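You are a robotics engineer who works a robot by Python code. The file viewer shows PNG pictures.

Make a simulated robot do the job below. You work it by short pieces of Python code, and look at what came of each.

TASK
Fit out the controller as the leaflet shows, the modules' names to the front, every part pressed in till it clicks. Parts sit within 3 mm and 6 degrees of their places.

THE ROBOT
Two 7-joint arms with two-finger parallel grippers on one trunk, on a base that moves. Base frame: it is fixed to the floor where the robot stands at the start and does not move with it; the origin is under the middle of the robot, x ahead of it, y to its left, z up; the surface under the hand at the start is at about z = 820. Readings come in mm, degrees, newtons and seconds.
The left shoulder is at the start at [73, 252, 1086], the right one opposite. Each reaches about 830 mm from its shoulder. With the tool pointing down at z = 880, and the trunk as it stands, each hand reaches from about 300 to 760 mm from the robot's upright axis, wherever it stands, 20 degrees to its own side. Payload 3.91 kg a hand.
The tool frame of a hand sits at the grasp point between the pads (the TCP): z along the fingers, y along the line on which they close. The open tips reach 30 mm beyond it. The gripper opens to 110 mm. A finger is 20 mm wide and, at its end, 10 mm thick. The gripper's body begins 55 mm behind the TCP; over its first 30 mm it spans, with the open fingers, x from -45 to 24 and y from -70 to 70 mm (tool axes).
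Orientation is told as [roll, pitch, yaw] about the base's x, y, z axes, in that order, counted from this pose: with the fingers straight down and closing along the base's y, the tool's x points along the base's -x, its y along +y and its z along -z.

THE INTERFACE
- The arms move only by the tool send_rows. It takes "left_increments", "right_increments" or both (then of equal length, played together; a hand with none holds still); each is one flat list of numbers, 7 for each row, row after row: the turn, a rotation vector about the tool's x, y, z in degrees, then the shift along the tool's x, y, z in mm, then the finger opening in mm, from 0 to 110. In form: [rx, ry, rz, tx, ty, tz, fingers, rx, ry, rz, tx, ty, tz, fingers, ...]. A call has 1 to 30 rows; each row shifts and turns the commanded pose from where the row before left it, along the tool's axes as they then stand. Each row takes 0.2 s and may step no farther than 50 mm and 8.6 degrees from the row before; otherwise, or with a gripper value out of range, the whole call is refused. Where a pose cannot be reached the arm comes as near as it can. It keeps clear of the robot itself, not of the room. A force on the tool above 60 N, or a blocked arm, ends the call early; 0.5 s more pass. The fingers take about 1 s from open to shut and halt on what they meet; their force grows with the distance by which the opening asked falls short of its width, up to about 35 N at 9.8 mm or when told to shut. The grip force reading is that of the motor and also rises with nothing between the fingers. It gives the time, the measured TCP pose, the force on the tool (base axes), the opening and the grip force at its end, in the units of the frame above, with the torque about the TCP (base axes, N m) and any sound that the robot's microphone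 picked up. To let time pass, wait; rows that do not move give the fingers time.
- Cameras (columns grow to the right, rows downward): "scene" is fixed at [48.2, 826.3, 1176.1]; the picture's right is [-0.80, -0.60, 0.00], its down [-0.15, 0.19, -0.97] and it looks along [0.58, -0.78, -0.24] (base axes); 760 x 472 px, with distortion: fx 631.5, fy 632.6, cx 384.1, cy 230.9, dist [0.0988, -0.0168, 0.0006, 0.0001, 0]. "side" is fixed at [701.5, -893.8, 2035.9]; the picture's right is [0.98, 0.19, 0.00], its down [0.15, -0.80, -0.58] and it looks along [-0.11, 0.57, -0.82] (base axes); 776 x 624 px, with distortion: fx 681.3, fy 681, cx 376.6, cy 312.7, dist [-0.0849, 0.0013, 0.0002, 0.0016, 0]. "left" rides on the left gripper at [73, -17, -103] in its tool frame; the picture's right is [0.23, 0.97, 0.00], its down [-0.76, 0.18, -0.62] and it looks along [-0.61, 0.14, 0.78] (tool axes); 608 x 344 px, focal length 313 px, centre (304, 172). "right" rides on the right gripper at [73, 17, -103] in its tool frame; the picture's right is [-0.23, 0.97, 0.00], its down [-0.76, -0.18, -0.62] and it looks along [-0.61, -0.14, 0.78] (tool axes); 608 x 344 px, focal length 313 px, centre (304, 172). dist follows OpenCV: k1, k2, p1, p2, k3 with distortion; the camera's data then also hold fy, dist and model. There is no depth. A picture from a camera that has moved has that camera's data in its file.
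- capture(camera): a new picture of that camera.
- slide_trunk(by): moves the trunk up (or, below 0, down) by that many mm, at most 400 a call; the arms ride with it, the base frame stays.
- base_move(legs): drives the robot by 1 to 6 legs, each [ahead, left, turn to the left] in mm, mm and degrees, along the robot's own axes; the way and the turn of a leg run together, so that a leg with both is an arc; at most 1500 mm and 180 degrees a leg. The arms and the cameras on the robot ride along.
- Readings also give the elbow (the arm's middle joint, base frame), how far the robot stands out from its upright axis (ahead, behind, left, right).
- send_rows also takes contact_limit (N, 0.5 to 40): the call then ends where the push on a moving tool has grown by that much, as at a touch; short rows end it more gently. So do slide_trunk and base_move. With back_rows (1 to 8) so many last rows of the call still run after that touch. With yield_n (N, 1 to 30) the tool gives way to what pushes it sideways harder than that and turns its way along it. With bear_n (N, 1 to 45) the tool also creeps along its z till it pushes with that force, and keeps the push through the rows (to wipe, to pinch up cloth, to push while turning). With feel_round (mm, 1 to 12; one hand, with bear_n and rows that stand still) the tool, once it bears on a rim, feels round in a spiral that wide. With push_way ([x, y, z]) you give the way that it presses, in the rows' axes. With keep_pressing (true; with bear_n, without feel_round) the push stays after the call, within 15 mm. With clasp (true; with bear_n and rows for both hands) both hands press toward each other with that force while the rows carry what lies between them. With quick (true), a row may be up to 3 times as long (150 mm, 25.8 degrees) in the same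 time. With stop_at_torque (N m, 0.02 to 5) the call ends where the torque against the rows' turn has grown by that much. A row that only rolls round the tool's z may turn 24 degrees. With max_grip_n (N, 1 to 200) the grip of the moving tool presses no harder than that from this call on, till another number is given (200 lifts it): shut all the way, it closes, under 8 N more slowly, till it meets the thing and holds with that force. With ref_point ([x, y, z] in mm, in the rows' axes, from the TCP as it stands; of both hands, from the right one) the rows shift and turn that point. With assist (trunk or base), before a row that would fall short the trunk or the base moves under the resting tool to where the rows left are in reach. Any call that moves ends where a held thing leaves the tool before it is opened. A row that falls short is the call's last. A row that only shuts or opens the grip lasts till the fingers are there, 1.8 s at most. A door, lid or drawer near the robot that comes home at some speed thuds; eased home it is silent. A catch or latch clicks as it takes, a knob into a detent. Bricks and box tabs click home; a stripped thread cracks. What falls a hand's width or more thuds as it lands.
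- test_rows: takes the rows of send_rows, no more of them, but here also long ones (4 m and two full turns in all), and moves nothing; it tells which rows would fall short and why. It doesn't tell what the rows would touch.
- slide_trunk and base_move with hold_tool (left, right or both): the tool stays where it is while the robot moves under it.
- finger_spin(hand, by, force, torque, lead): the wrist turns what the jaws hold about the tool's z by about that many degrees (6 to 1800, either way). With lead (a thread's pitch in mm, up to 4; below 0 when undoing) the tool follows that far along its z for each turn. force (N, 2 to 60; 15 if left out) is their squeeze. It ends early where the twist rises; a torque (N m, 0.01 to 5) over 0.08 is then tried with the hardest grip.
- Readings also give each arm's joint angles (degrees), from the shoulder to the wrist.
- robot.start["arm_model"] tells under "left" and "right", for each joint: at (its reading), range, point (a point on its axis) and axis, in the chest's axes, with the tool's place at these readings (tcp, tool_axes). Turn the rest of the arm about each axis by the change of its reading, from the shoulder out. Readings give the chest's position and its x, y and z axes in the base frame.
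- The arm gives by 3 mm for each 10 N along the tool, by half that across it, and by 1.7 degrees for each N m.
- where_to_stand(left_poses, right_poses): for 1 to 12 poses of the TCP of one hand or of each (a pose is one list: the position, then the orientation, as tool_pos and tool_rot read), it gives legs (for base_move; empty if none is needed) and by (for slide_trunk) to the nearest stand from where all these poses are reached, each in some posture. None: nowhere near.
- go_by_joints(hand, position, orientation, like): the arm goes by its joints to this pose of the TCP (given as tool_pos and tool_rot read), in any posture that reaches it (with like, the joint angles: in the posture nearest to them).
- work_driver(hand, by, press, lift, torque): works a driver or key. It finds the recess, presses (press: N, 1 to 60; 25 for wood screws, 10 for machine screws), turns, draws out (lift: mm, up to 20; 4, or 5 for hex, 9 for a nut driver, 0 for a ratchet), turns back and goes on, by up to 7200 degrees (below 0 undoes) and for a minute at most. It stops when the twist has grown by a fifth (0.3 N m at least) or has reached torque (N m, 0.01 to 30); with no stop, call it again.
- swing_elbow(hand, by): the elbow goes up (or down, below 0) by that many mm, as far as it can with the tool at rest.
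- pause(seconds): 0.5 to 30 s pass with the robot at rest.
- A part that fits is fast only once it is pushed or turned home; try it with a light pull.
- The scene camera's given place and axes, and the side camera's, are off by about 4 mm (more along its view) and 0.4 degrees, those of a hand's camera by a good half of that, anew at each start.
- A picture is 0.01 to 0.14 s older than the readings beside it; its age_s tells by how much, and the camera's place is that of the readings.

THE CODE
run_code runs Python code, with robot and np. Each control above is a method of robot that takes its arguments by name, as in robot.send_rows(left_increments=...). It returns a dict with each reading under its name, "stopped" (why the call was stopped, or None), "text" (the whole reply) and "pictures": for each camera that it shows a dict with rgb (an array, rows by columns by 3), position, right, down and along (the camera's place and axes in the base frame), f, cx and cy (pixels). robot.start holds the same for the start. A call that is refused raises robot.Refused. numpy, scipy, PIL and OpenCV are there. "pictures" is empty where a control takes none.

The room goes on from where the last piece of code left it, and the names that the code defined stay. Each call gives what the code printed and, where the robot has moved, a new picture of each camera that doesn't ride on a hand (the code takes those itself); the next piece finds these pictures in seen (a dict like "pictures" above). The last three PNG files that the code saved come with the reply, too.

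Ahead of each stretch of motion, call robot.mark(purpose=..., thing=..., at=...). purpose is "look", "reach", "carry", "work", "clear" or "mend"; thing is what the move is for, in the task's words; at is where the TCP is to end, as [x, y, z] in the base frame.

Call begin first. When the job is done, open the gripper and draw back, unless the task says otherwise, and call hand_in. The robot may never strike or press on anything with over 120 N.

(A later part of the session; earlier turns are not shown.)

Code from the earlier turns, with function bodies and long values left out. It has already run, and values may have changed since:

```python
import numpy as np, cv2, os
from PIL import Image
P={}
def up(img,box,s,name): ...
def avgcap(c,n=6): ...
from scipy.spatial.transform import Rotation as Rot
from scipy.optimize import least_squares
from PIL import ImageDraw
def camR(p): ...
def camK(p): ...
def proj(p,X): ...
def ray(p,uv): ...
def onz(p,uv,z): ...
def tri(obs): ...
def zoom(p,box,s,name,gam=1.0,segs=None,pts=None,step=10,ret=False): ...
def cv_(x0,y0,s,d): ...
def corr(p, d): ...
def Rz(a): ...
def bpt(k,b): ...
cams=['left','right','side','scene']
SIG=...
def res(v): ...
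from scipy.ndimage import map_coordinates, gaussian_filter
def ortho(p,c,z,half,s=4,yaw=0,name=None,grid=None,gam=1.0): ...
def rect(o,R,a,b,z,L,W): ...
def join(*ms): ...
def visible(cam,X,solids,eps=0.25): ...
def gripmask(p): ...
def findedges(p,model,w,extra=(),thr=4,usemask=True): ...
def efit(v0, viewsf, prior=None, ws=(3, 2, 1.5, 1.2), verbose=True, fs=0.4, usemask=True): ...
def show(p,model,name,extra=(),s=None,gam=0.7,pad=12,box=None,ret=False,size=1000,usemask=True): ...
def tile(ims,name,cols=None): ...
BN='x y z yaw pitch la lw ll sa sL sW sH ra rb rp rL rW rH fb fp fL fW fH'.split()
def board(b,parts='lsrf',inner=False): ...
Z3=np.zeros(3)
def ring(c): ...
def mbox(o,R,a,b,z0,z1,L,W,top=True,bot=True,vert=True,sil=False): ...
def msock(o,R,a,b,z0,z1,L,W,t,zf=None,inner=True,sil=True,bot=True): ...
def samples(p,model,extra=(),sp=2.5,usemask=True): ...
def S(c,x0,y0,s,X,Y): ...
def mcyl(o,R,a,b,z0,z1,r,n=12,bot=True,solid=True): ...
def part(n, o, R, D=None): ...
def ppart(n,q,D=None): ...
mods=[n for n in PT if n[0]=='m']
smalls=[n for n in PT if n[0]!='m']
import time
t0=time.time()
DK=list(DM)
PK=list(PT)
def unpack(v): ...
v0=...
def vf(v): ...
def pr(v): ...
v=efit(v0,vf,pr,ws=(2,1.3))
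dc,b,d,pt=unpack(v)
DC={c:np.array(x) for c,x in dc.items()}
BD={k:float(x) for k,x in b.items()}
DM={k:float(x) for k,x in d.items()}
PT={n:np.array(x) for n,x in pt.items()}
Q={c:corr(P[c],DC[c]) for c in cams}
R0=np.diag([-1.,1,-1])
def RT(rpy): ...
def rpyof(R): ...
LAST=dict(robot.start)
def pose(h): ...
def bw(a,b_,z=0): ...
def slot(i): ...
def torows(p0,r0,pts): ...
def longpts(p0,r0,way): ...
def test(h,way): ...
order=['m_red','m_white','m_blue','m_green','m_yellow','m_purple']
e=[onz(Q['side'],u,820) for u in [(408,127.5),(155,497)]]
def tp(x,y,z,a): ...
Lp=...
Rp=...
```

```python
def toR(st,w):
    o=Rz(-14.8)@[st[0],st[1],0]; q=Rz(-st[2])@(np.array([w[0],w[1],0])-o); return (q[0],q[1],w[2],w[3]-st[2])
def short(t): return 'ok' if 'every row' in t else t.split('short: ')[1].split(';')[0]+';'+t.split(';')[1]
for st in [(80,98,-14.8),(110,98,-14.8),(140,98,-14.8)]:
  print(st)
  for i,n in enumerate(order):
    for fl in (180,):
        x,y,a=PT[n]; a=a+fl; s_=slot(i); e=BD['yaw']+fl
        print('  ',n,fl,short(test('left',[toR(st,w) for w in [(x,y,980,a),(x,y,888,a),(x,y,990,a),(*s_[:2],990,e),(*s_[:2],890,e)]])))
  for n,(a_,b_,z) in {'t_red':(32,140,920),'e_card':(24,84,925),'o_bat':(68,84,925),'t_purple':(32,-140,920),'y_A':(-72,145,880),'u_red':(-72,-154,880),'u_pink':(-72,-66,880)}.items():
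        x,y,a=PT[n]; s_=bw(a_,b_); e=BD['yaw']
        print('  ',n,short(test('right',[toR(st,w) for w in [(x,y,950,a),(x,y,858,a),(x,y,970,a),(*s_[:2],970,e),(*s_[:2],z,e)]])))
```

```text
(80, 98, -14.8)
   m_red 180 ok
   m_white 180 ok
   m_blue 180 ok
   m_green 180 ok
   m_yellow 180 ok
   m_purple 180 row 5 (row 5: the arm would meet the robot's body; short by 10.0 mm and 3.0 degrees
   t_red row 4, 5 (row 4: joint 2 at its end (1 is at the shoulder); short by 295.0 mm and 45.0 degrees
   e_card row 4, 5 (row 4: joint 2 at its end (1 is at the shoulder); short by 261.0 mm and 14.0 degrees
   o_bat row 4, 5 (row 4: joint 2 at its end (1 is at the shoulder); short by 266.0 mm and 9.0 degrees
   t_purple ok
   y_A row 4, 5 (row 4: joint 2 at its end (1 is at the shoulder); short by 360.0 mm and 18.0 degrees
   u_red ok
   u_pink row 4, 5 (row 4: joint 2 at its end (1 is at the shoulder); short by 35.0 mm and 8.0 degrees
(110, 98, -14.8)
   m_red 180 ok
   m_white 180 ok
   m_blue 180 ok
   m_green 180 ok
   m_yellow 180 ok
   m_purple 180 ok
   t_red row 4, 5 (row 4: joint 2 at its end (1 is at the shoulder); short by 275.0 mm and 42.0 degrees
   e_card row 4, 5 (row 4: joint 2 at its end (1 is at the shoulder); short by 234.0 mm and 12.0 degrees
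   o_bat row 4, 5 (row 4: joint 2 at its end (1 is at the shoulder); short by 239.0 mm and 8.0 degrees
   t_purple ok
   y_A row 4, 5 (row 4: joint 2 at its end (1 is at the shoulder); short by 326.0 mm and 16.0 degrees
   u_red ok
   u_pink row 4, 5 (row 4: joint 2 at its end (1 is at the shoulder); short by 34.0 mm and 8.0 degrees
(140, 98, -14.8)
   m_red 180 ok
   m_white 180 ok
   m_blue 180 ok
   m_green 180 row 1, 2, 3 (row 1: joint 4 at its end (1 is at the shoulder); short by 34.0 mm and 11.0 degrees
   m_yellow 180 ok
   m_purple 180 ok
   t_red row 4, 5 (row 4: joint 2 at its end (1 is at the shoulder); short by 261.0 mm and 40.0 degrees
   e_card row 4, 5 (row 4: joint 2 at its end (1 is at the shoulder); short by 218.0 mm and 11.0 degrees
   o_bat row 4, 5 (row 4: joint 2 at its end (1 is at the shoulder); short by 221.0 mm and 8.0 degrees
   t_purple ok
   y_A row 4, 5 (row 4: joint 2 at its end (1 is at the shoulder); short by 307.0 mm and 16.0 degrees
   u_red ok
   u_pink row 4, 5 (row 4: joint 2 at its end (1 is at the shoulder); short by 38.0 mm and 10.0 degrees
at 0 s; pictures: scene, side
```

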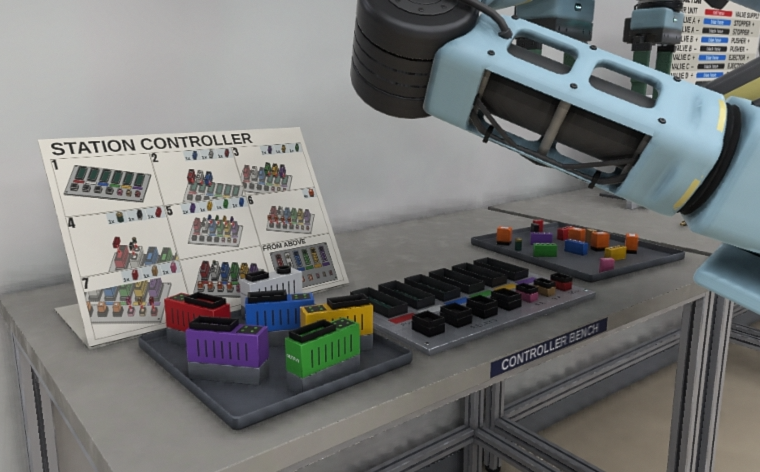

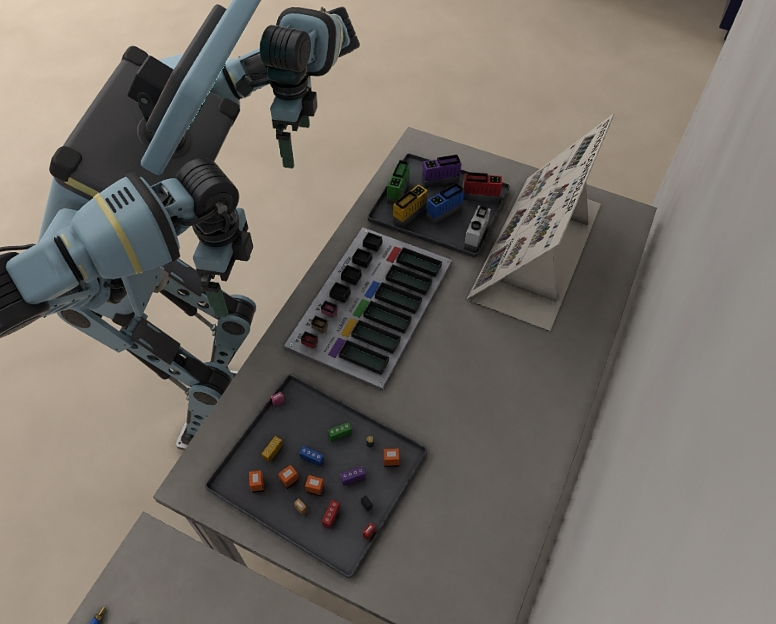

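```python
AM=robot.start['arm_model']
def chest(r=None):
    r=r or LAST; return np.array(r['chest position'],float),np.array(r['chest axes'],float).T
def fk(h,q,ch=None):
    m=AM[h]; R=np.eye(3); t=np.zeros(3); pts=[]
    for j in range(7):
        pj=np.array(m['point'][j]); pts.append(R@pj+t)
        ax=np.array(m['axis'][j]); Rj=Rot.from_rotvec(ax/np.linalg.norm(ax)*np.radians(q[j]-m['at'][j])).as_matrix()
        t=t+R@(pj-Rj@pj); R=R@Rj
    c,A=ch or chest()
    return c+A@(R@m['tcp']+t),A@R@np.array(m['tool_axes']).T,np.array(pts)@A.T+c
print(fk('left',AM['left']['at'])); print(fk('right',AM['right']['at']))
def ik(h,X,R,q0,wreg=0.02,ch=None):
    lo,hi=np.array(AM[h]['range']).T
    def f(q):
        p,Rq,_=fk(h,q,ch); return np.r_[p-X,np.degrees(Rot.from_matrix(R.T@Rq).as_rotvec())*3,(q-q0)*wreg]
    s=least_squares(f,np.clip(q0,lo+.1,hi-.1),bounds=(lo,hi)); return s.x,np.linalg.norm(s.fun[:6])
def mir(w): return (w[0],-w[1],w[2],-w[3])
jobsR={'t_red':(32,140,920),'e_card':(24,84,925),'o_bat':(68,84,925),'t_purple':(32,-140,920),'y_A':(-72,145,880),'y_D':(-72,145,880),'u_red':(-72,-154,880),'u_pink':(-72,-66,880)}
for st in [(110,98,-14.8),(130,98,-14.8),(110,130,-14.8),(130,130,-14.8),(110,98,-5),(110,98,0)]:
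  print(st)
  for n,(a_,b_,z) in jobsR.items():
        x,y,a=PT[n]; s_=bw(a_,b_); e=BD['yaw']-180; a=(a-e+90)%180-90+e
        print('  ',n,short(test('left',[mir(toR(st,w)) for w in [(x,y,950,a),(x,y,858,a),(x,y,970,a),(*s_[:2],970,e),(*s_[:2],z,e)]])))
```

```text
(array([ 353.58,   92.7 , 1159.09]), array([[-1., -0., -0.],
       [-0.,  1., -0.],
       [ 0., -0., -1.]]), array([[  73.09,  181.7 , 1086.58],
       [  73.09,  251.7 , 1086.58],
       [ 158.92,  292.9 , 1116.63],
       [ 364.83,  365.  , 1203.83],
       [ 378.99,  280.1 , 1260.1 ],
       [ 353.74,   92.9 , 1349.12],
       [ 353.71,   92.8 , 1294.1 ]]))
(array([ 340.15, -266.6 , 1164.87]), array([[-1., -0.,  0.],
       [ 0.,  1., -0.],
       [-0., -0., -1.]]), array([[  73.09, -182.3 , 1086.58],
       [  73.09, -252.3 , 1086.58],
       [  79.2 , -324.2 , 1155.54],
       [ 117.64, -478.9 , 1328.16],
       [ 197.83, -419.5 , 1352.84],
       [ 340.03, -266.6 , 1354.83],
       [ 340.14, -266.6 , 1299.84]]))
(110, 98, -14.8)
   t_red ok
   e_card ok
   o_bat ok
   t_purple ok
   y_A ok
   y_D ok
   u_red ok
   u_pink ok
(130, 98, -14.8)
   t_red ok
   e_card ok
   o_bat ok
   t_purple ok
   y_A ok
   y_D row 6 (row 6: the arm would meet the robot's body; short by 9.0 mm and 1.0 degrees
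   u_red ok
   u_pink ok
(110, 130, -14.8)
   t_red ok
   e_card ok
   o_bat ok
   t_purple ok
   y_A ok
   y_D ok
   u_red ok
   u_pink ok
(130, 130, -14.8)
   t_red ok
   e_card ok
   o_bat ok
   t_purple ok
   y_A ok
   y_D ok
   u_red ok
   u_pink ok
(110, 98, -5)
   t_red ok
   e_card ok
   o_bat ok
   t_purple ok
   y_A ok
   y_D ok
   u_red row 5, 6 (row 5: joint 4 at its end (1 is at the shoulder); short by 6.0 mm and 1.0 degrees
   u_pink row 2, 3, 4, 5 (row 2: joint 4 at its end (1 is at the shoulder); short by 14.0 mm and 5.0 degrees
(110, 98, 0)
   t_red ok
   e_card ok
   o_bat ok
   t_purple ok
   y_A ok
   y_D ok
   u_red row 5, 6 (row 5: joint 4 at its end (1 is at the shoulder); short by 51.0 mm and 9.0 degrees
   u_pink row 2, 3, 4, 5, 6 (row 2: joint 4 at its end (1 is at the shoulder); short by 122.0 mm and 44.0 degrees
at 0 s; pictures: scene, side
```

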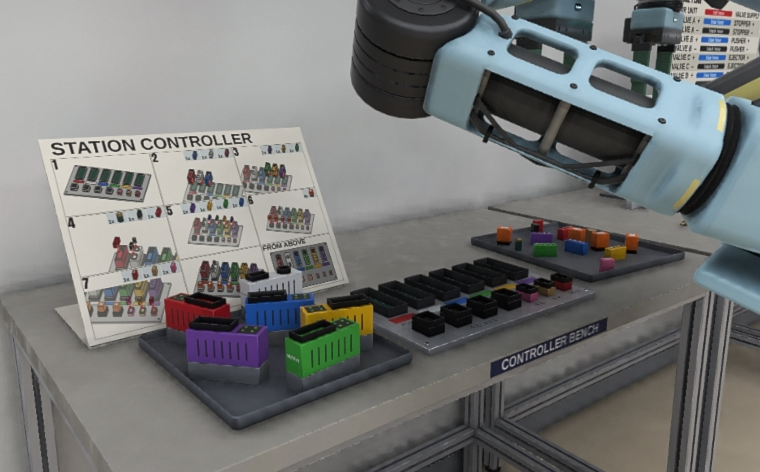

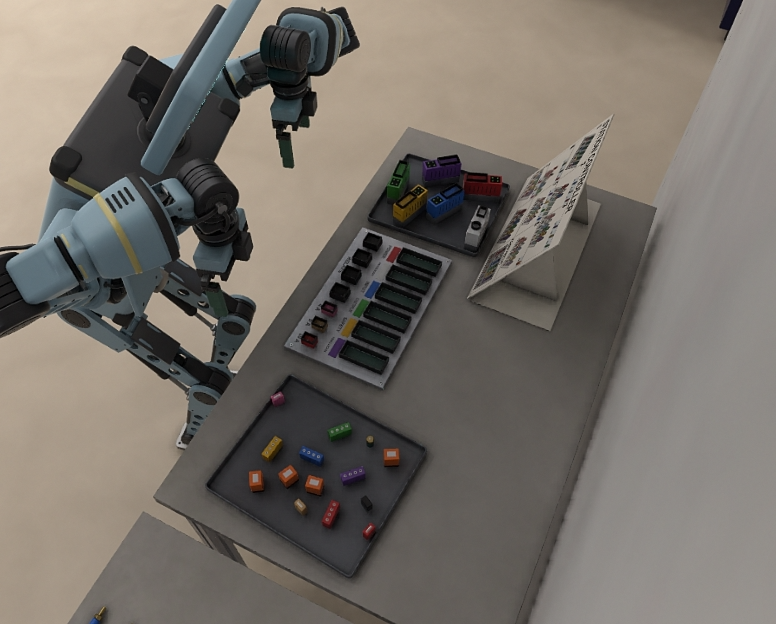

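```python
def fingers(T,R,g,th=10):
    ms=[]
    for s_ in (1,-1): ms.append(mbox(T,R,0,s_*(g/2+th/2),-40,30,20,th))
    return join(*ms)
ims=[]
for h in ('left','right'):
    T,r=pose(h); m=fingers(T,RT(r),110)
    ims.append(show(Q[h],(m[0],[]),None,ret=True,box=[0,50,608,270],s=2.4,usemask=False))
tile(ims,'a.png',1)
# plan view with finger footprints
def planview(names,grips,name,c,half,s=3):
    I=Image.new('RGB',(int(2*half*s),)*2,(60,60,60)); d=ImageDraw.Draw(I)
    f=lambda X:[((c[1]+half-q[1])*s,(c[0]+half-q[0])*s) for q in X]
    for n in names:
        k=n[0]; L,W=(DM[k+'L'],DM[k+'W']) if k!='o' else (14,14)
        d.polygon(f(rect(np.r_[PT[n][:2],0],Rz(PT[n][2]),0,0,0,L,W)),fill=(150,150,150)); d.text(f([PT[n]])[0],n,fill=(255,255,0))
    for n,(a,g,th,da) in grips.items():
        for s_ in (1,-1): d.polygon(f(rect(np.r_[PT[n][:2],0],Rz(PT[n][2]+da),a,s_*(g+th)/2,0,20,th)),outline=(0,255,0))
    if name: I.save(name)
    return I
tile([planview(mods,{n:(0,46,14,0) for n in mods},None,(630,280),160,2.2),planview(smalls,{n:(0,(DM[n[0]+'W'] if n[0]!='o' else 14)+12,12,0) for n in smalls},None,(510,-430),160,2.2)],'b.png')
```

```text
at 0 s; pictures: a.png, b.png
```

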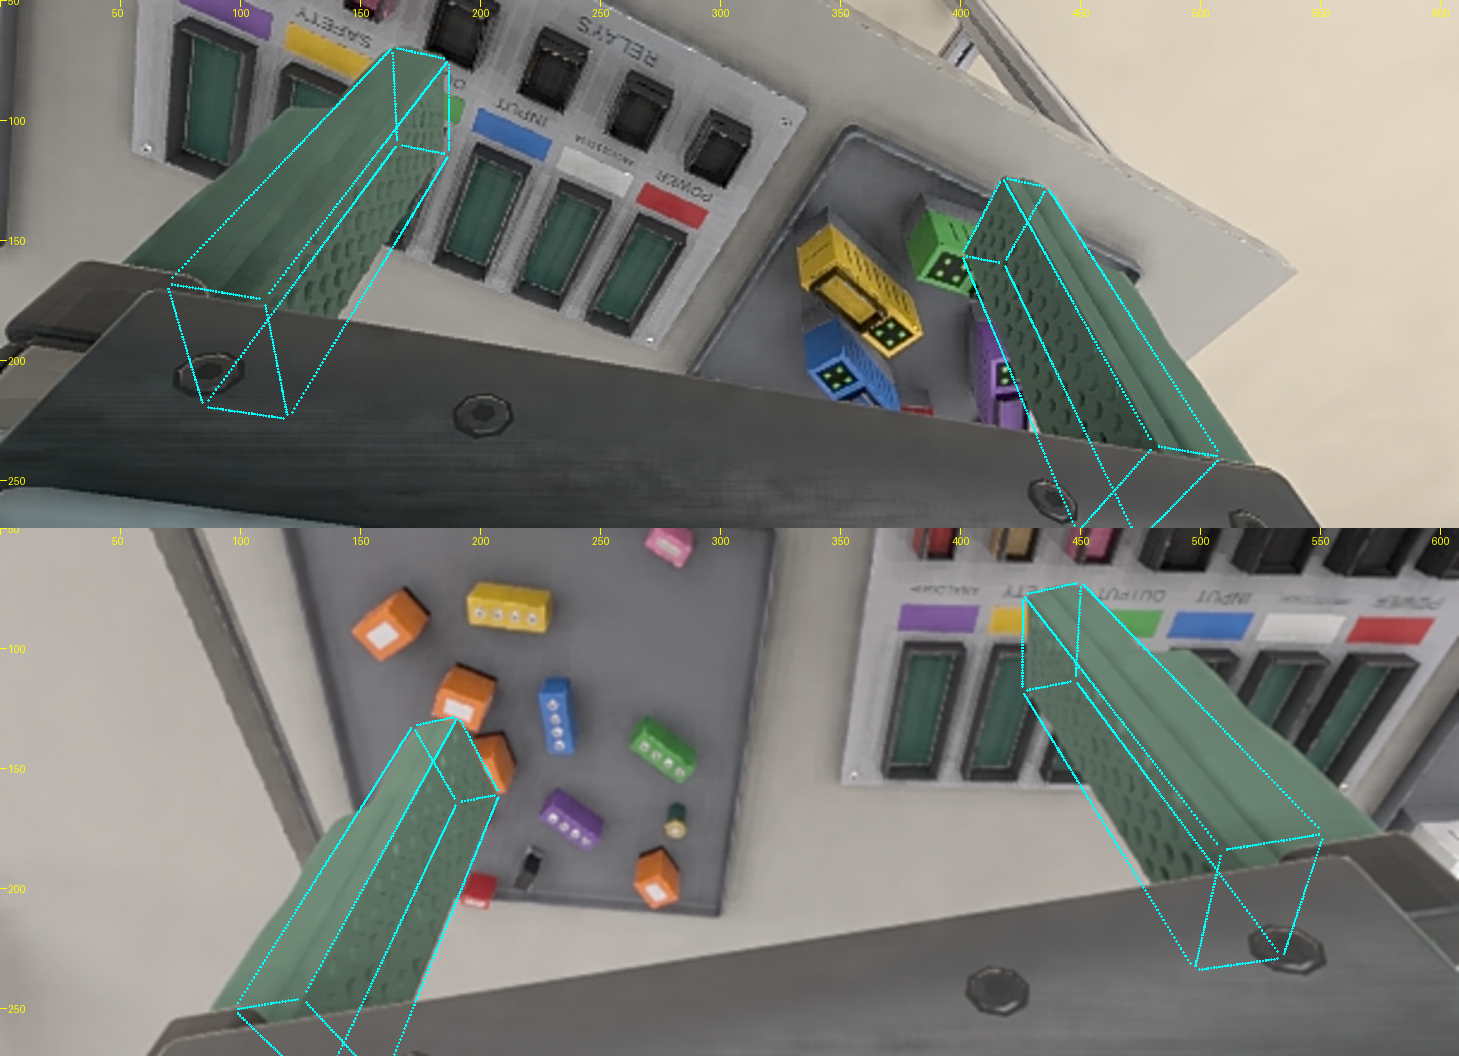

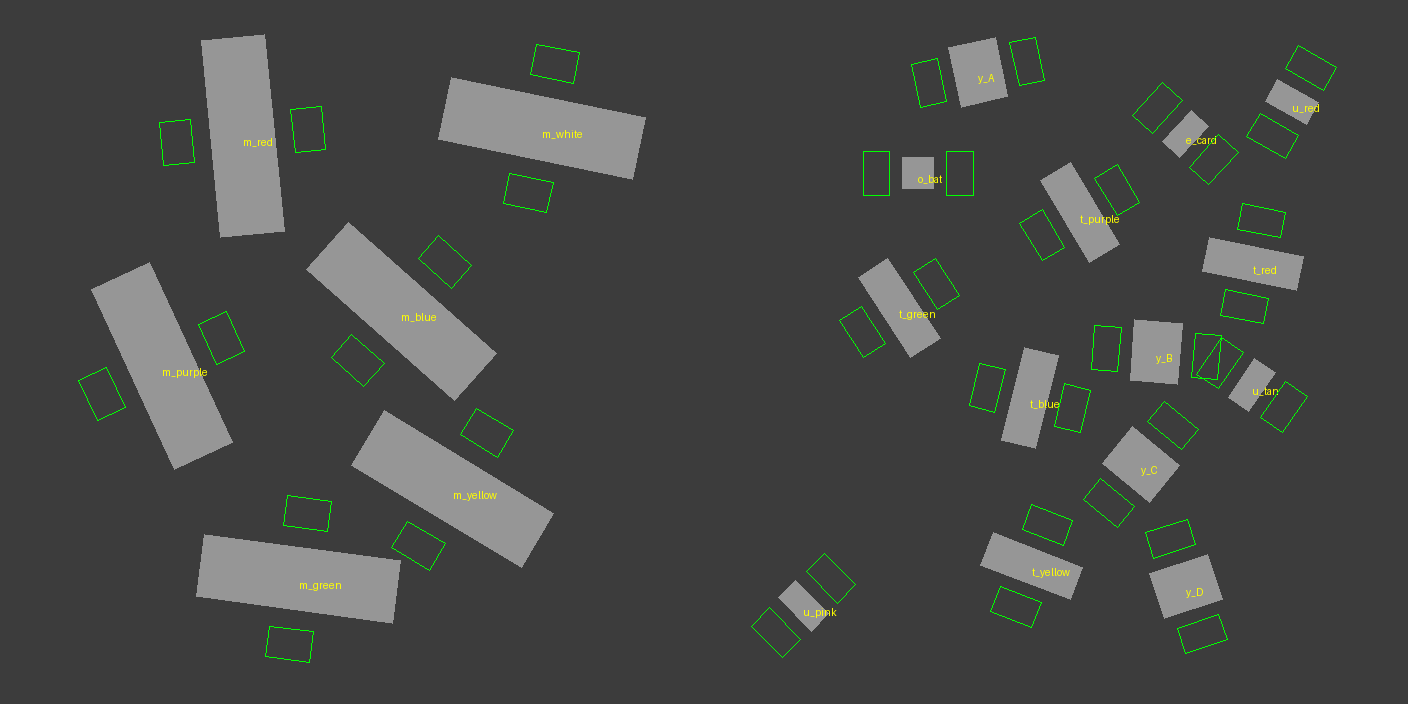

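```python
VIEWS=[]
def note(r,h=None):
    global LAST
    LAST=dict(LAST); LAST.update({k:v for k,v in r.items() if k!='pictures'})
    if h:
        extra=[l for l in r['text'].split('\n') if not any(l.startswith(k) for k in ('left_','right_','clock','trunk travel','robot x','stands out','chest'))]
        print('t',r.get('clock'),'pos',r[h+'_tool_pos'],'rot',r[h+'_tool_rot'],'F',r[h+'_wrist_force'],'M',r[h+'_wrist_torque'],'gap',r[h+'_finger_gap'],'grip',r[h+'_grip_force'],'|',r['stopped'],'|',' / '.join(extra))
    return r
def snap(h,tag,n=4):
    p=avgcap(h,n)
    if h in('left','right'):
        p['hand']=h; p['mask']=gripmask(p); p['T'],r=pose(h); p['R']=RT(r); p['gap']=LAST[h+'_finger_gap']
    p['fl']=gaussian_filter(p['rgb'].astype(float),(0.5,0.5,0)); p['tag']=tag; p['cam']=h
    VIEWS.append(p); return p
def cp(p): return corr(p,DC[p['cam']])
for c in cams:
    P[c]['cam']=c; P[c]['tag']='start'
    if c in('left','right'): P[c]['T'],r=pose(c); P[c]['R']=RT(r); P[c]['gap']=110.
robot.mark(purpose='reach',thing='controller bench: the POWER module',at=[495,67,1158])
r=note(robot.base_move(legs=[[121.5,84,-14.9]]),'left'); print(r['text'])
```

```text
t 1.8 pos [494.2, 68.0, 1157.9] rot [0.0, 0.0, -14.7] F [0.2, 0.1, -0.8] M [0.03, 0.01, 0.03] gap 110.0 grip 0.0 | None | 
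clock: 1.8
left_tool_pos: [494.2, 68.0, 1157.9]
left_tool_rot: [0.0, 0.0, -14.7]
left_wrist_force: [0.2, 0.1, -0.8]
left_wrist_torque: [0.03, 0.01, 0.03]
left_finger_gap: 110.0
left_grip_force: 0.0
left_joint angles: [140.1, 24.4, -61.9, 110.2, -58.1, 115.2, -82.2]
left_elbow: [576.3, 327.1, 1202.4]
right_tool_pos: [388.9, -276.0, 1165.0]
right_tool_rot: [0.0, 0.0, -14.8]
right_wrist_force: [0.6, 0.6, -0.6]
right_wrist_torque: [-0.02, 0.02, -0.01]
right_finger_gap: 110.1
right_grip_force: 0.0
right_joint angles: [25.7, 133.9, 39.5, 118.7, 142.4, -90.5, 47.1]
right_elbow: [120.5, -423.2, 1324.0]
trunk travel left (down, up): [-350.0, 164.0]
robot x, y, heading: [131.0, 70.1, -14.8]
stands out: [439.0, 306.0, 437.0, 557.0]
chest position: [182.5, 54.3, 1096.7]
chest axes: [[0.8307, -0.2196, -0.5117], [0.2553, 0.9669, -0.0005], [0.4948, -0.1302, 0.8592]]
at 2 s; pictures: scene, side
```

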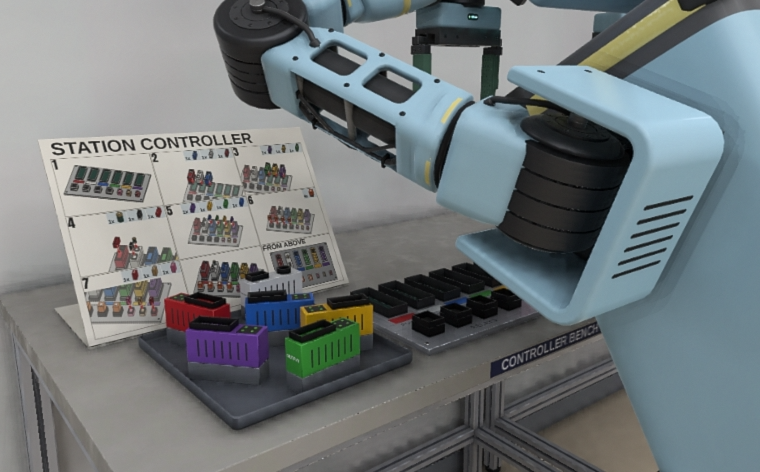

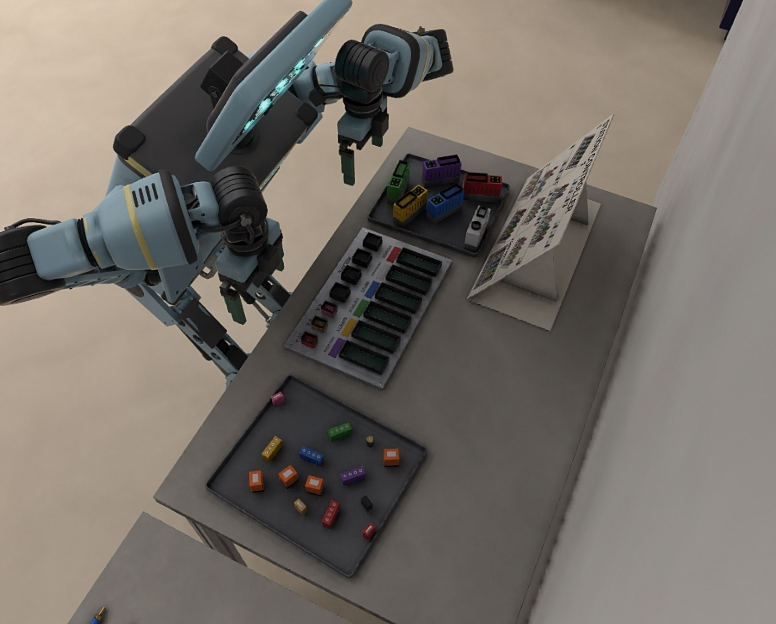

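```python
pl=snap('left','stand'); prr=snap('right','stand')
ALL=join(board(BD),*[ppart(n,PT[n]) for n in PT])
tile([show(cp(pl),ALL,None,ret=True,box=[0,0,608,260],s=2.2),show(cp(prr),ALL,None,ret=True,box=[0,0,608,260],s=2.2)],'a.png',1)
sc=avgcap('scene',16)
src=np.float32([[38.2,139.5],[300,126.5],[349.5,282.5],[89.5,348.5]])-.5
Hm=cv2.getPerspectiveTransform(np.float32([[0,0],[1500,0],[1500,1070],[0,1070]]),src)
im=cv2.warpPerspective(sc['rgb'],Hm,(1500,1070),flags=cv2.INTER_LANCZOS4|cv2.WARP_INVERSE_MAP)
im=cv2.addWeighted(im,1.8,cv2.GaussianBlur(im,(0,0),5),-.8,0)
Image.fromarray(im).save('b.png')
```

```text
at 2 s; pictures: a.png, b.png
```

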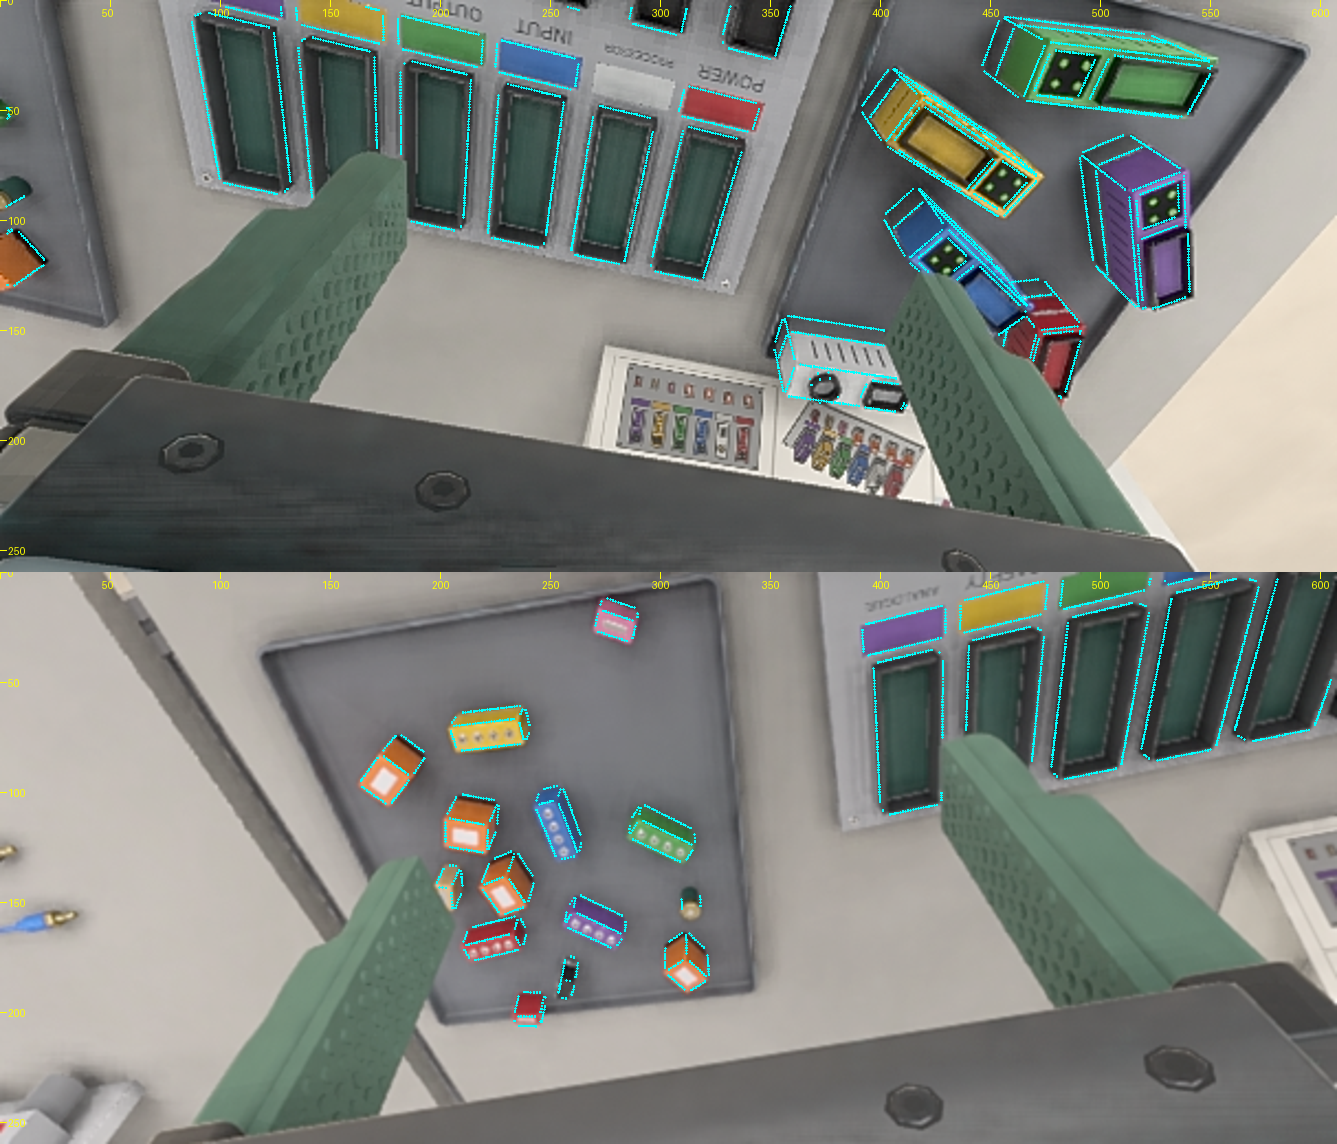

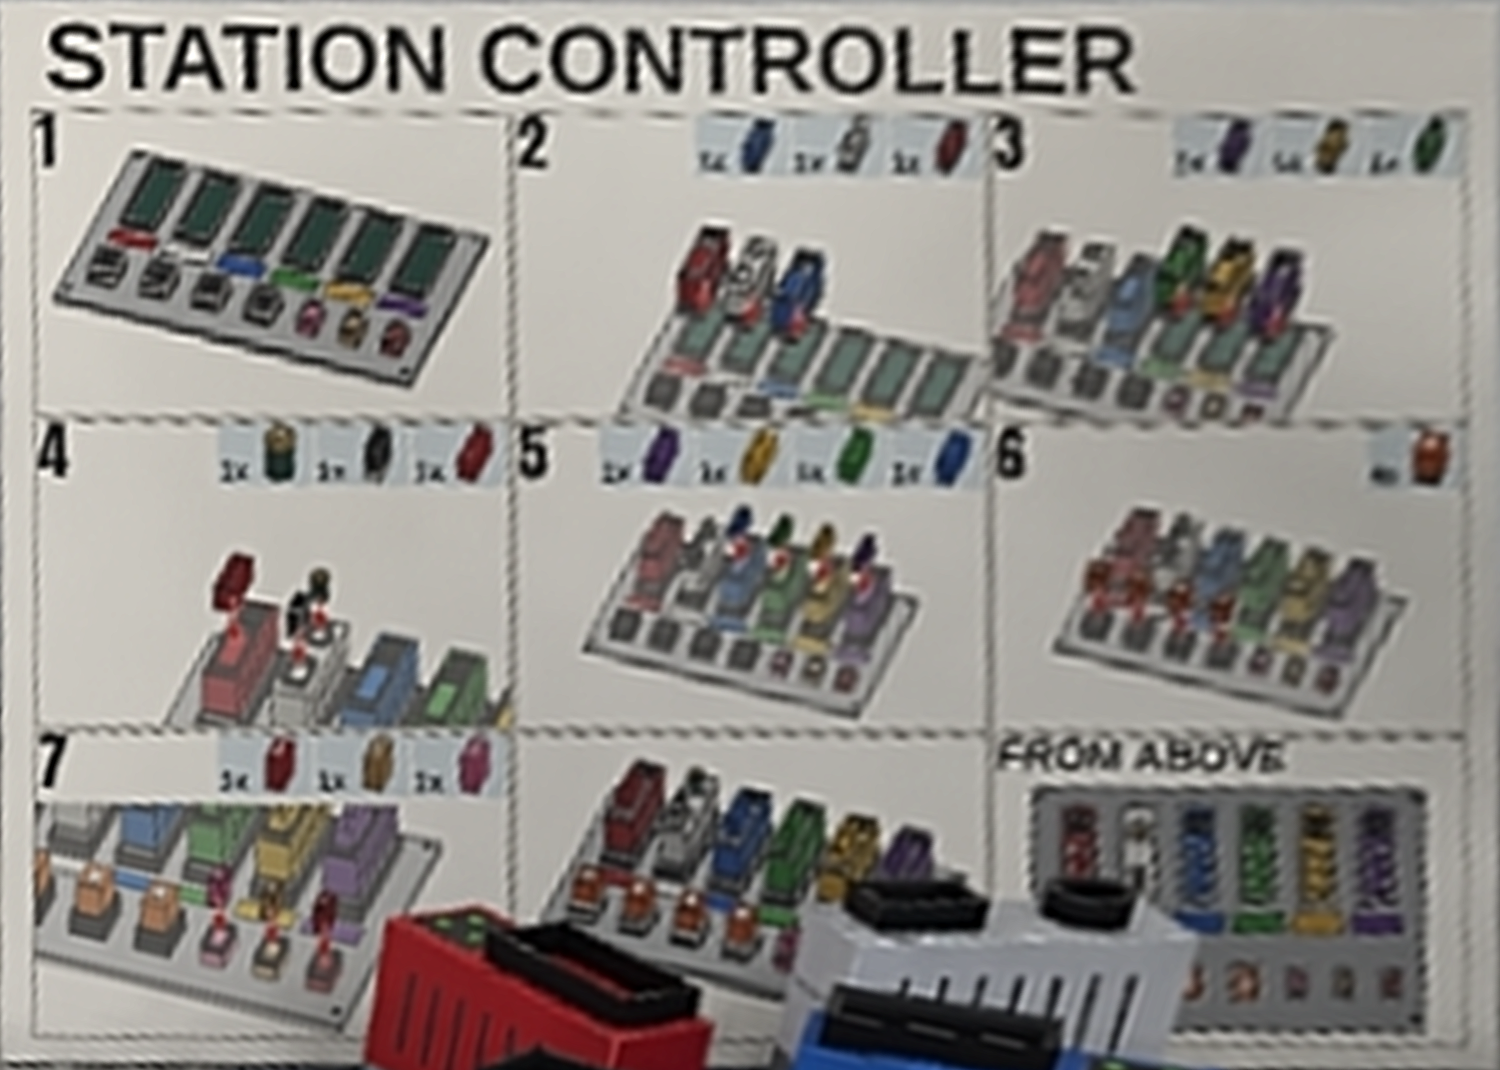

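```python
YAW={'left':-14.7,'right':-14.8}
def cur(h):
    p,r=pose(h); r=r.copy(); r[2]=YAW[h]+(r[2]-YAW[h]+180)%360-180; return p,r
def mkpath(h,way,gap,v=42,w=8.2,blend=40,ease=(1.5,2.0),start=None,gspan=(0,0.6)):
    # way: (x,y,z,yaw) or (x,y,z,roll,pitch,yaw); corners are rounded, speed eases in and out
    p,r=start if start is not None else cur(h)
    W=[np.r_[p,r]]+[np.array(q if len(q)==6 else [*q[:3],0,0,q[3]],float) for q in way]
    dense=[W[0]]
    for i in range(1,len(W)-1):
        a,b_=W[i-1]-W[i],W[i+1]-W[i]; la,lb=np.linalg.norm(a[:3])+1e-6,np.linalg.norm(b_[:3])+1e-6
        bl=blend[i-1] if np.ndim(blend) else blend
        ba,bb=bl if np.ndim(bl) else (bl,bl)
        A=W[i]+a*min(ba/la,.5 if i>1 else 1); Bq=W[i]+b_*min(bb/lb,.5 if i<len(W)-2 else 1)
        for t in np.linspace(0,1,12): dense.append((1-t)**2*A+2*t*(1-t)*W[i]+t*t*Bq)
    dense.append(W[-1]); dense=np.array(dense); d=np.diff(dense,axis=0)
    s=np.r_[0,np.cumsum(np.maximum(np.linalg.norm(d[:,:3],axis=1)/v,np.linalg.norm(d[:,3:],axis=1)/w)+1e-9)]
    S_=s[-1]; n=max(2,int(np.ceil(S_+sum(ease)/2)))
    tt=np.linspace(0,n,n*20+1); sp=np.minimum(1,np.minimum((tt+1e-3)/max(ease[0],1e-3),(n-tt+1e-3)/max(ease[1],1e-3)))
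    c=np.r_[0,np.cumsum((sp[1:]+sp[:-1])/2)]; c=c/c[-1]*S_
    ss=c[20::20]; out=np.stack([np.interp(ss,s,dense[:,k]) for k in range(6)],1)
    if np.ndim(gap): 
        f=np.clip((np.arange(1,n+1)/n-gspan[0])/(gspan[1]-gspan[0]),0,1); G=gap[0]+(gap[1]-gap[0])*f
    else: G=np.full(n,gap)
    return (p,r),[(o[:3],o[3:],g) for o,g in zip(out,G)]
def send(h,st,pts,check=True,**kw):
    assert len(pts)<=30,len(pts)
    rows=torows(*st,pts)
    if check:
        t=robot.test_rows(**{h+'_increments':rows})['text']
        assert 'every row' in t,t
    r=robot.send_rows(**{h+'_increments':rows},**kw); YAW[h]=pts[-1][1][2]
    note(r,h); p,ro=cur(h); print('   rows',len(pts),'off target',(p-pts[-1][0]).round(1),(ro-pts[-1][1]).round(2),'q',r[h+'_joint angles'])
    return r
x,y,a=PT['m_red']
st,pts=mkpath('left',[(x,y,945,a+180)],(110,48),gspan=(.3,.9)); print(len(pts))
robot.mark(purpose='reach',thing='red POWER module',at=[float(x),float(y),886])
send('left',st,pts)
p1=snap('left','red_hover')
show(cp(p1),ALL,'a.png',box=[0,0,608,260],s=2.3)
```

```text
27
t 7.7 pos [728.1, 329.2, 945.5] rot [-0.1, -0.1, -174.0] F [0.3, 0.1, -0.6] M [0.03, -0.02, -0.01] gap 48.0 grip 0.0 | None | left joints allow a turn about the tool's z of: [220.0, -120.0]
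   rows 27 off target [-0.1 -0.5  0.5] [-0.1 -0.1  0.3] q [139.1, 64.5, -106.1, 97.0, -82.1, 89.8, 52.1]
at 8 s; pictures: scene, side, a.png
```

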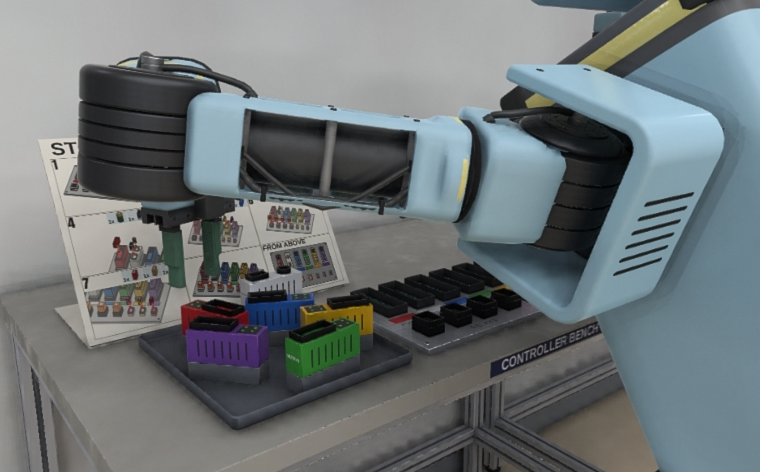

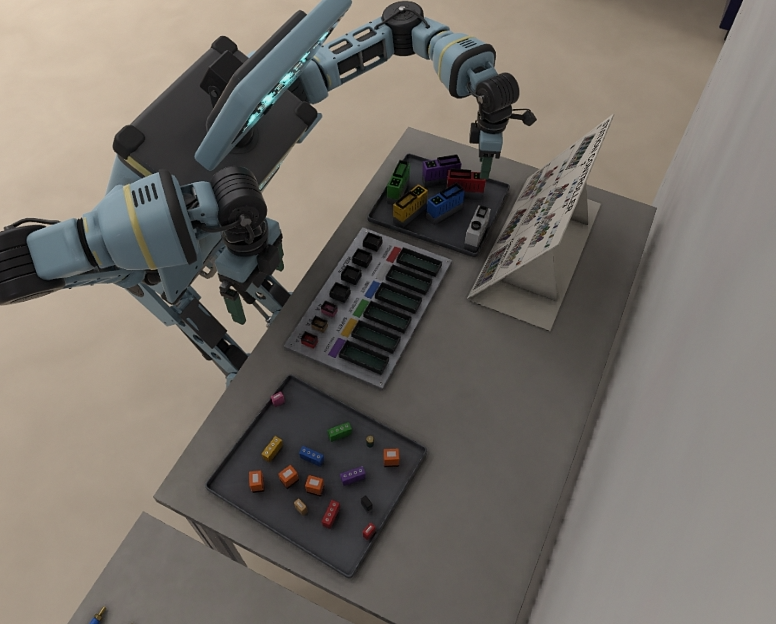

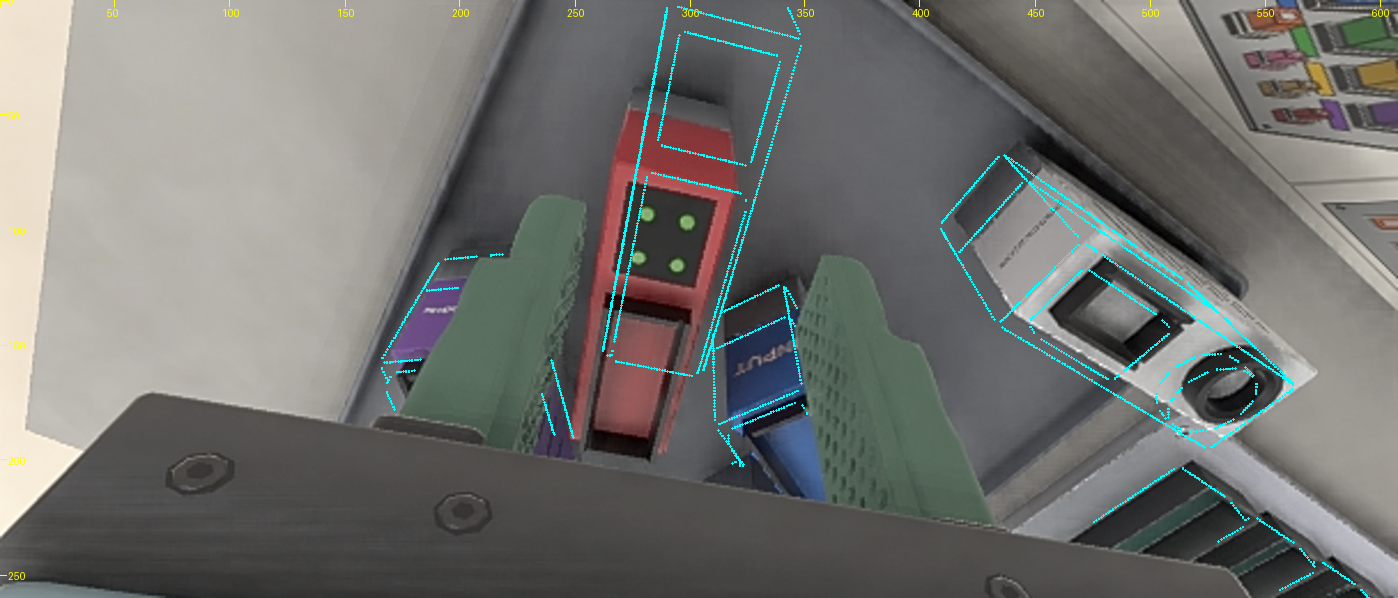

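```python
sd=snap('side','s1',6); sn=snap('scene','s1',6)
tile([zoom(P['side'],(360,135,530,270),4,None,.7,ret=True),zoom(sd,(360,135,530,270),4,None,.7,ret=True)],'a.png')
tile([zoom(sc,(130,250,420,435),2.4,None,.8,ret=True),zoom(sn,(130,250,420,435),2.4,None,.8,ret=True)],'b.png')
print([ (q[0].round(0),q[1].round(0)) for q in pts[-6:]])
```

```text
[(array([691., 288., 979.]), array([  0.,   0., 154.])), (array([700., 299., 970.]), array([  0.,   0., 162.])), (array([710., 309., 962.]), array([  0.,   0., 170.])), (array([719., 319., 953.]), array([  0.,   0., 178.])), (array([726., 327., 947.]), array([  0.,   0., 184.])), (array([728., 330., 945.]), array([  0.,   0., 186.]))]
at 8 s; pictures: a.png, b.png
```

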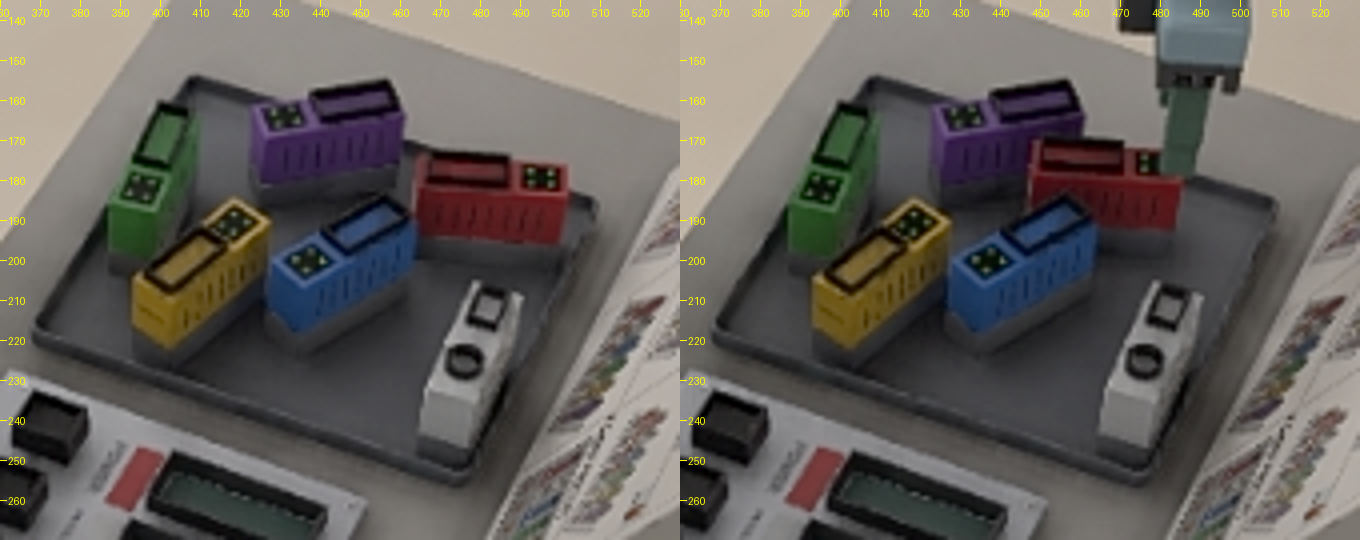

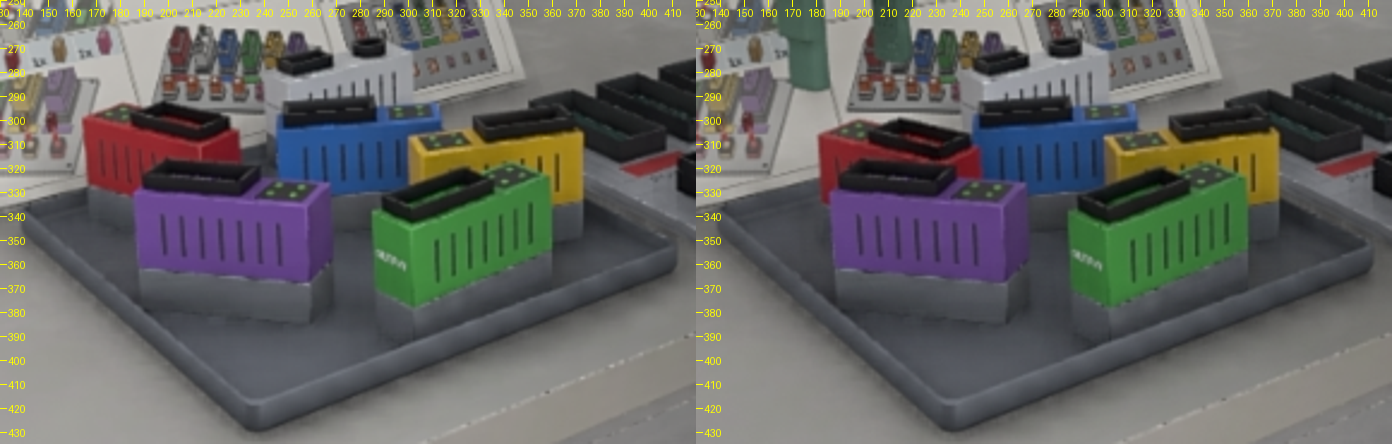

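```python
def fmodel(p):
    # inner pad edges of both fingers
    sg=[]; T,R,g=p['T'],p['R'],p['gap']
    for s_ in (1,-1):
        f=lambda x,z:T+R@[x,s_*g/2,z]
        sg+=[(f(10,28),f(10,-30),Z3,Z3),(f(9,30),f(-9,30),Z3,Z3),(f(-10,28),f(-10,-30),Z3,Z3)]
    return sg,[]
def pfit(par,free,viewsf,sig=None,mean=None,**kw):
    # par: dict of scalars/arrays; free: keys; sig: prior widths
    ks=list(free); sz=[np.size(par[k]) for k in ks]; ix=np.r_[0,np.cumsum(sz)]
    v0=np.concatenate([np.atleast_1d(np.array(par[k],float)) for k in ks]); sig=sig or {}; mean=mean or {}
    sg=np.concatenate([np.broadcast_to(np.array(sig.get(k,5.),float),(n,)) for k,n in zip(ks,sz)])
    mu=np.concatenate([np.broadcast_to(np.array(mean.get(k,par[k]),float),(n,)) for k,n in zip(ks,sz)])
    def un(v):
        d=dict(par)
        for i,k in enumerate(ks): d[k]=v[ix[i]:ix[i+1]].copy() if np.ndim(par[k]) else float(v[ix[i]])
        return d
    v=efit(v0,lambda v:viewsf(un(v)),lambda v:(v-mu)/sg,**kw); pfit.sd={k:efit.sd[ix[i]:ix[i+1]] for i,k in enumerate(ks)}
    return un(v)
PT0={n:q.copy() for n,q in PT.items()}
PT['m_red']=np.array([688.,331,5.7])
oth=join(*[ppart(n,PT[n]) for n in mods if n!='m_red'])[1]
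o=pfit({'q':PT['m_red']},['q'],lambda d:[(cp(p),ppart('m_red',d['q']),oth) for p in (sd,sn)],sig={'q':20},ws=(4,3,2,1.3))
print(o); PT['m_red']=o['q']
M=join(*[ppart(n,PT[n]) for n in mods],board(BD),fmodel(p1))
show(cp(p1),M,'a.png',box=[150,0,608,260],s=3,usemask=False)
Image.fromarray((p1['rgb']*(1-.6*p1['mask'][...,None])).astype(np.uint8)).save('b.png')
```

```text
edges [(70, 0.37), (98, 0.43)]
{'q': array([688.15, 333.46,   5.71])}
at 8 s; pictures: a.png, b.png
```

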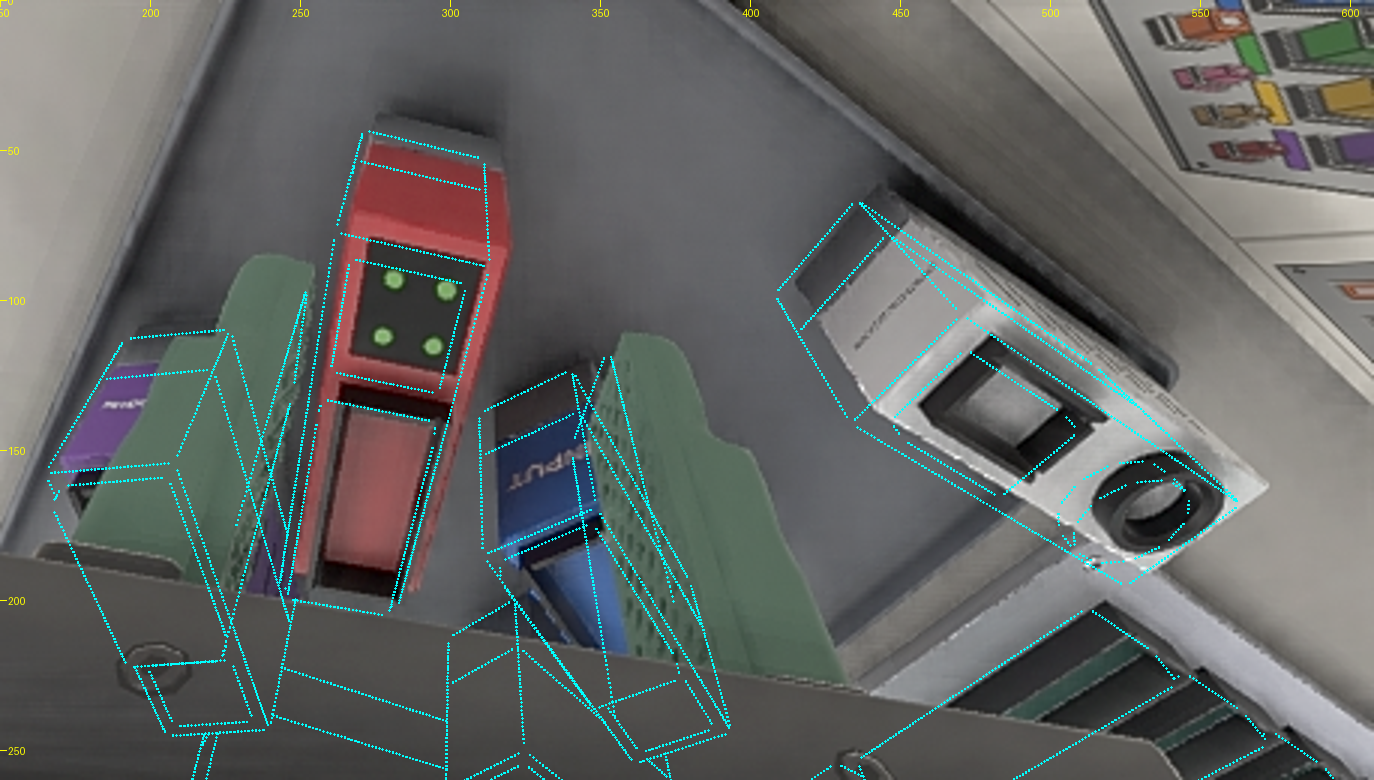

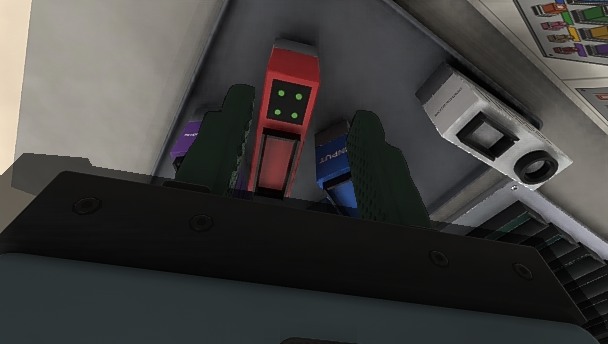

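```python
def fmodel(p,tz=30,dg=0):
    sg=[]; T,R,g=p['T'],p['R'],p['gap']+dg
    for s_ in (1,-1):
        f=lambda x,z:T+R@[x,s_*g/2,z]
        sg+=[(f(10,tz-2),f(10,tz-45),Z3,Z3),(f(8,tz),f(-8,tz),Z3,Z3),(f(-10,tz-2),f(-10,tz-45),Z3,Z3)]
    return sg,[]
def nomask(p): 
    q=dict(p); q.pop('mask',None); return q
Mw=join(*[ppart(n,PT[n]) for n in ['m_red','m_white','m_blue','m_purple']],board(BD,'s'))
o=pfit({'e':np.array([-3.,2.5,0,0,0,0])},['e'],lambda d:[(corr(cp(p1),d['e']),Mw,())],sig={'e':[5,5,5,.3,.3,.3]},ws=(6,4,3,2,1.3)); print(o)
e1=o['e']
o=pfit({'tz':35.,'dg':0.},['tz','dg'],lambda d:[(nomask(cp(p1)),fmodel(p1,d['tz'],d['dg']),())],ws=(4,3,2)); print(o)
show(corr(cp(p1),e1),Mw,'a.png',box=[150,0,608,260],s=3)
show(cp(p1),fmodel(p1,o['tz'],o['dg']),'b.png',box=[200,70,440,220],s=5,usemask=False)
```

```text
edges [(920, 0.42)]
{'e': array([-1.97,  1.65,  2.55, -0.43, -0.48, -0.27])}
edges [(89, 0.55)]
{'tz': 33.79534860955031, 'dg': -1.7087157771278263}
at 8 s; pictures: a.png, b.png
```

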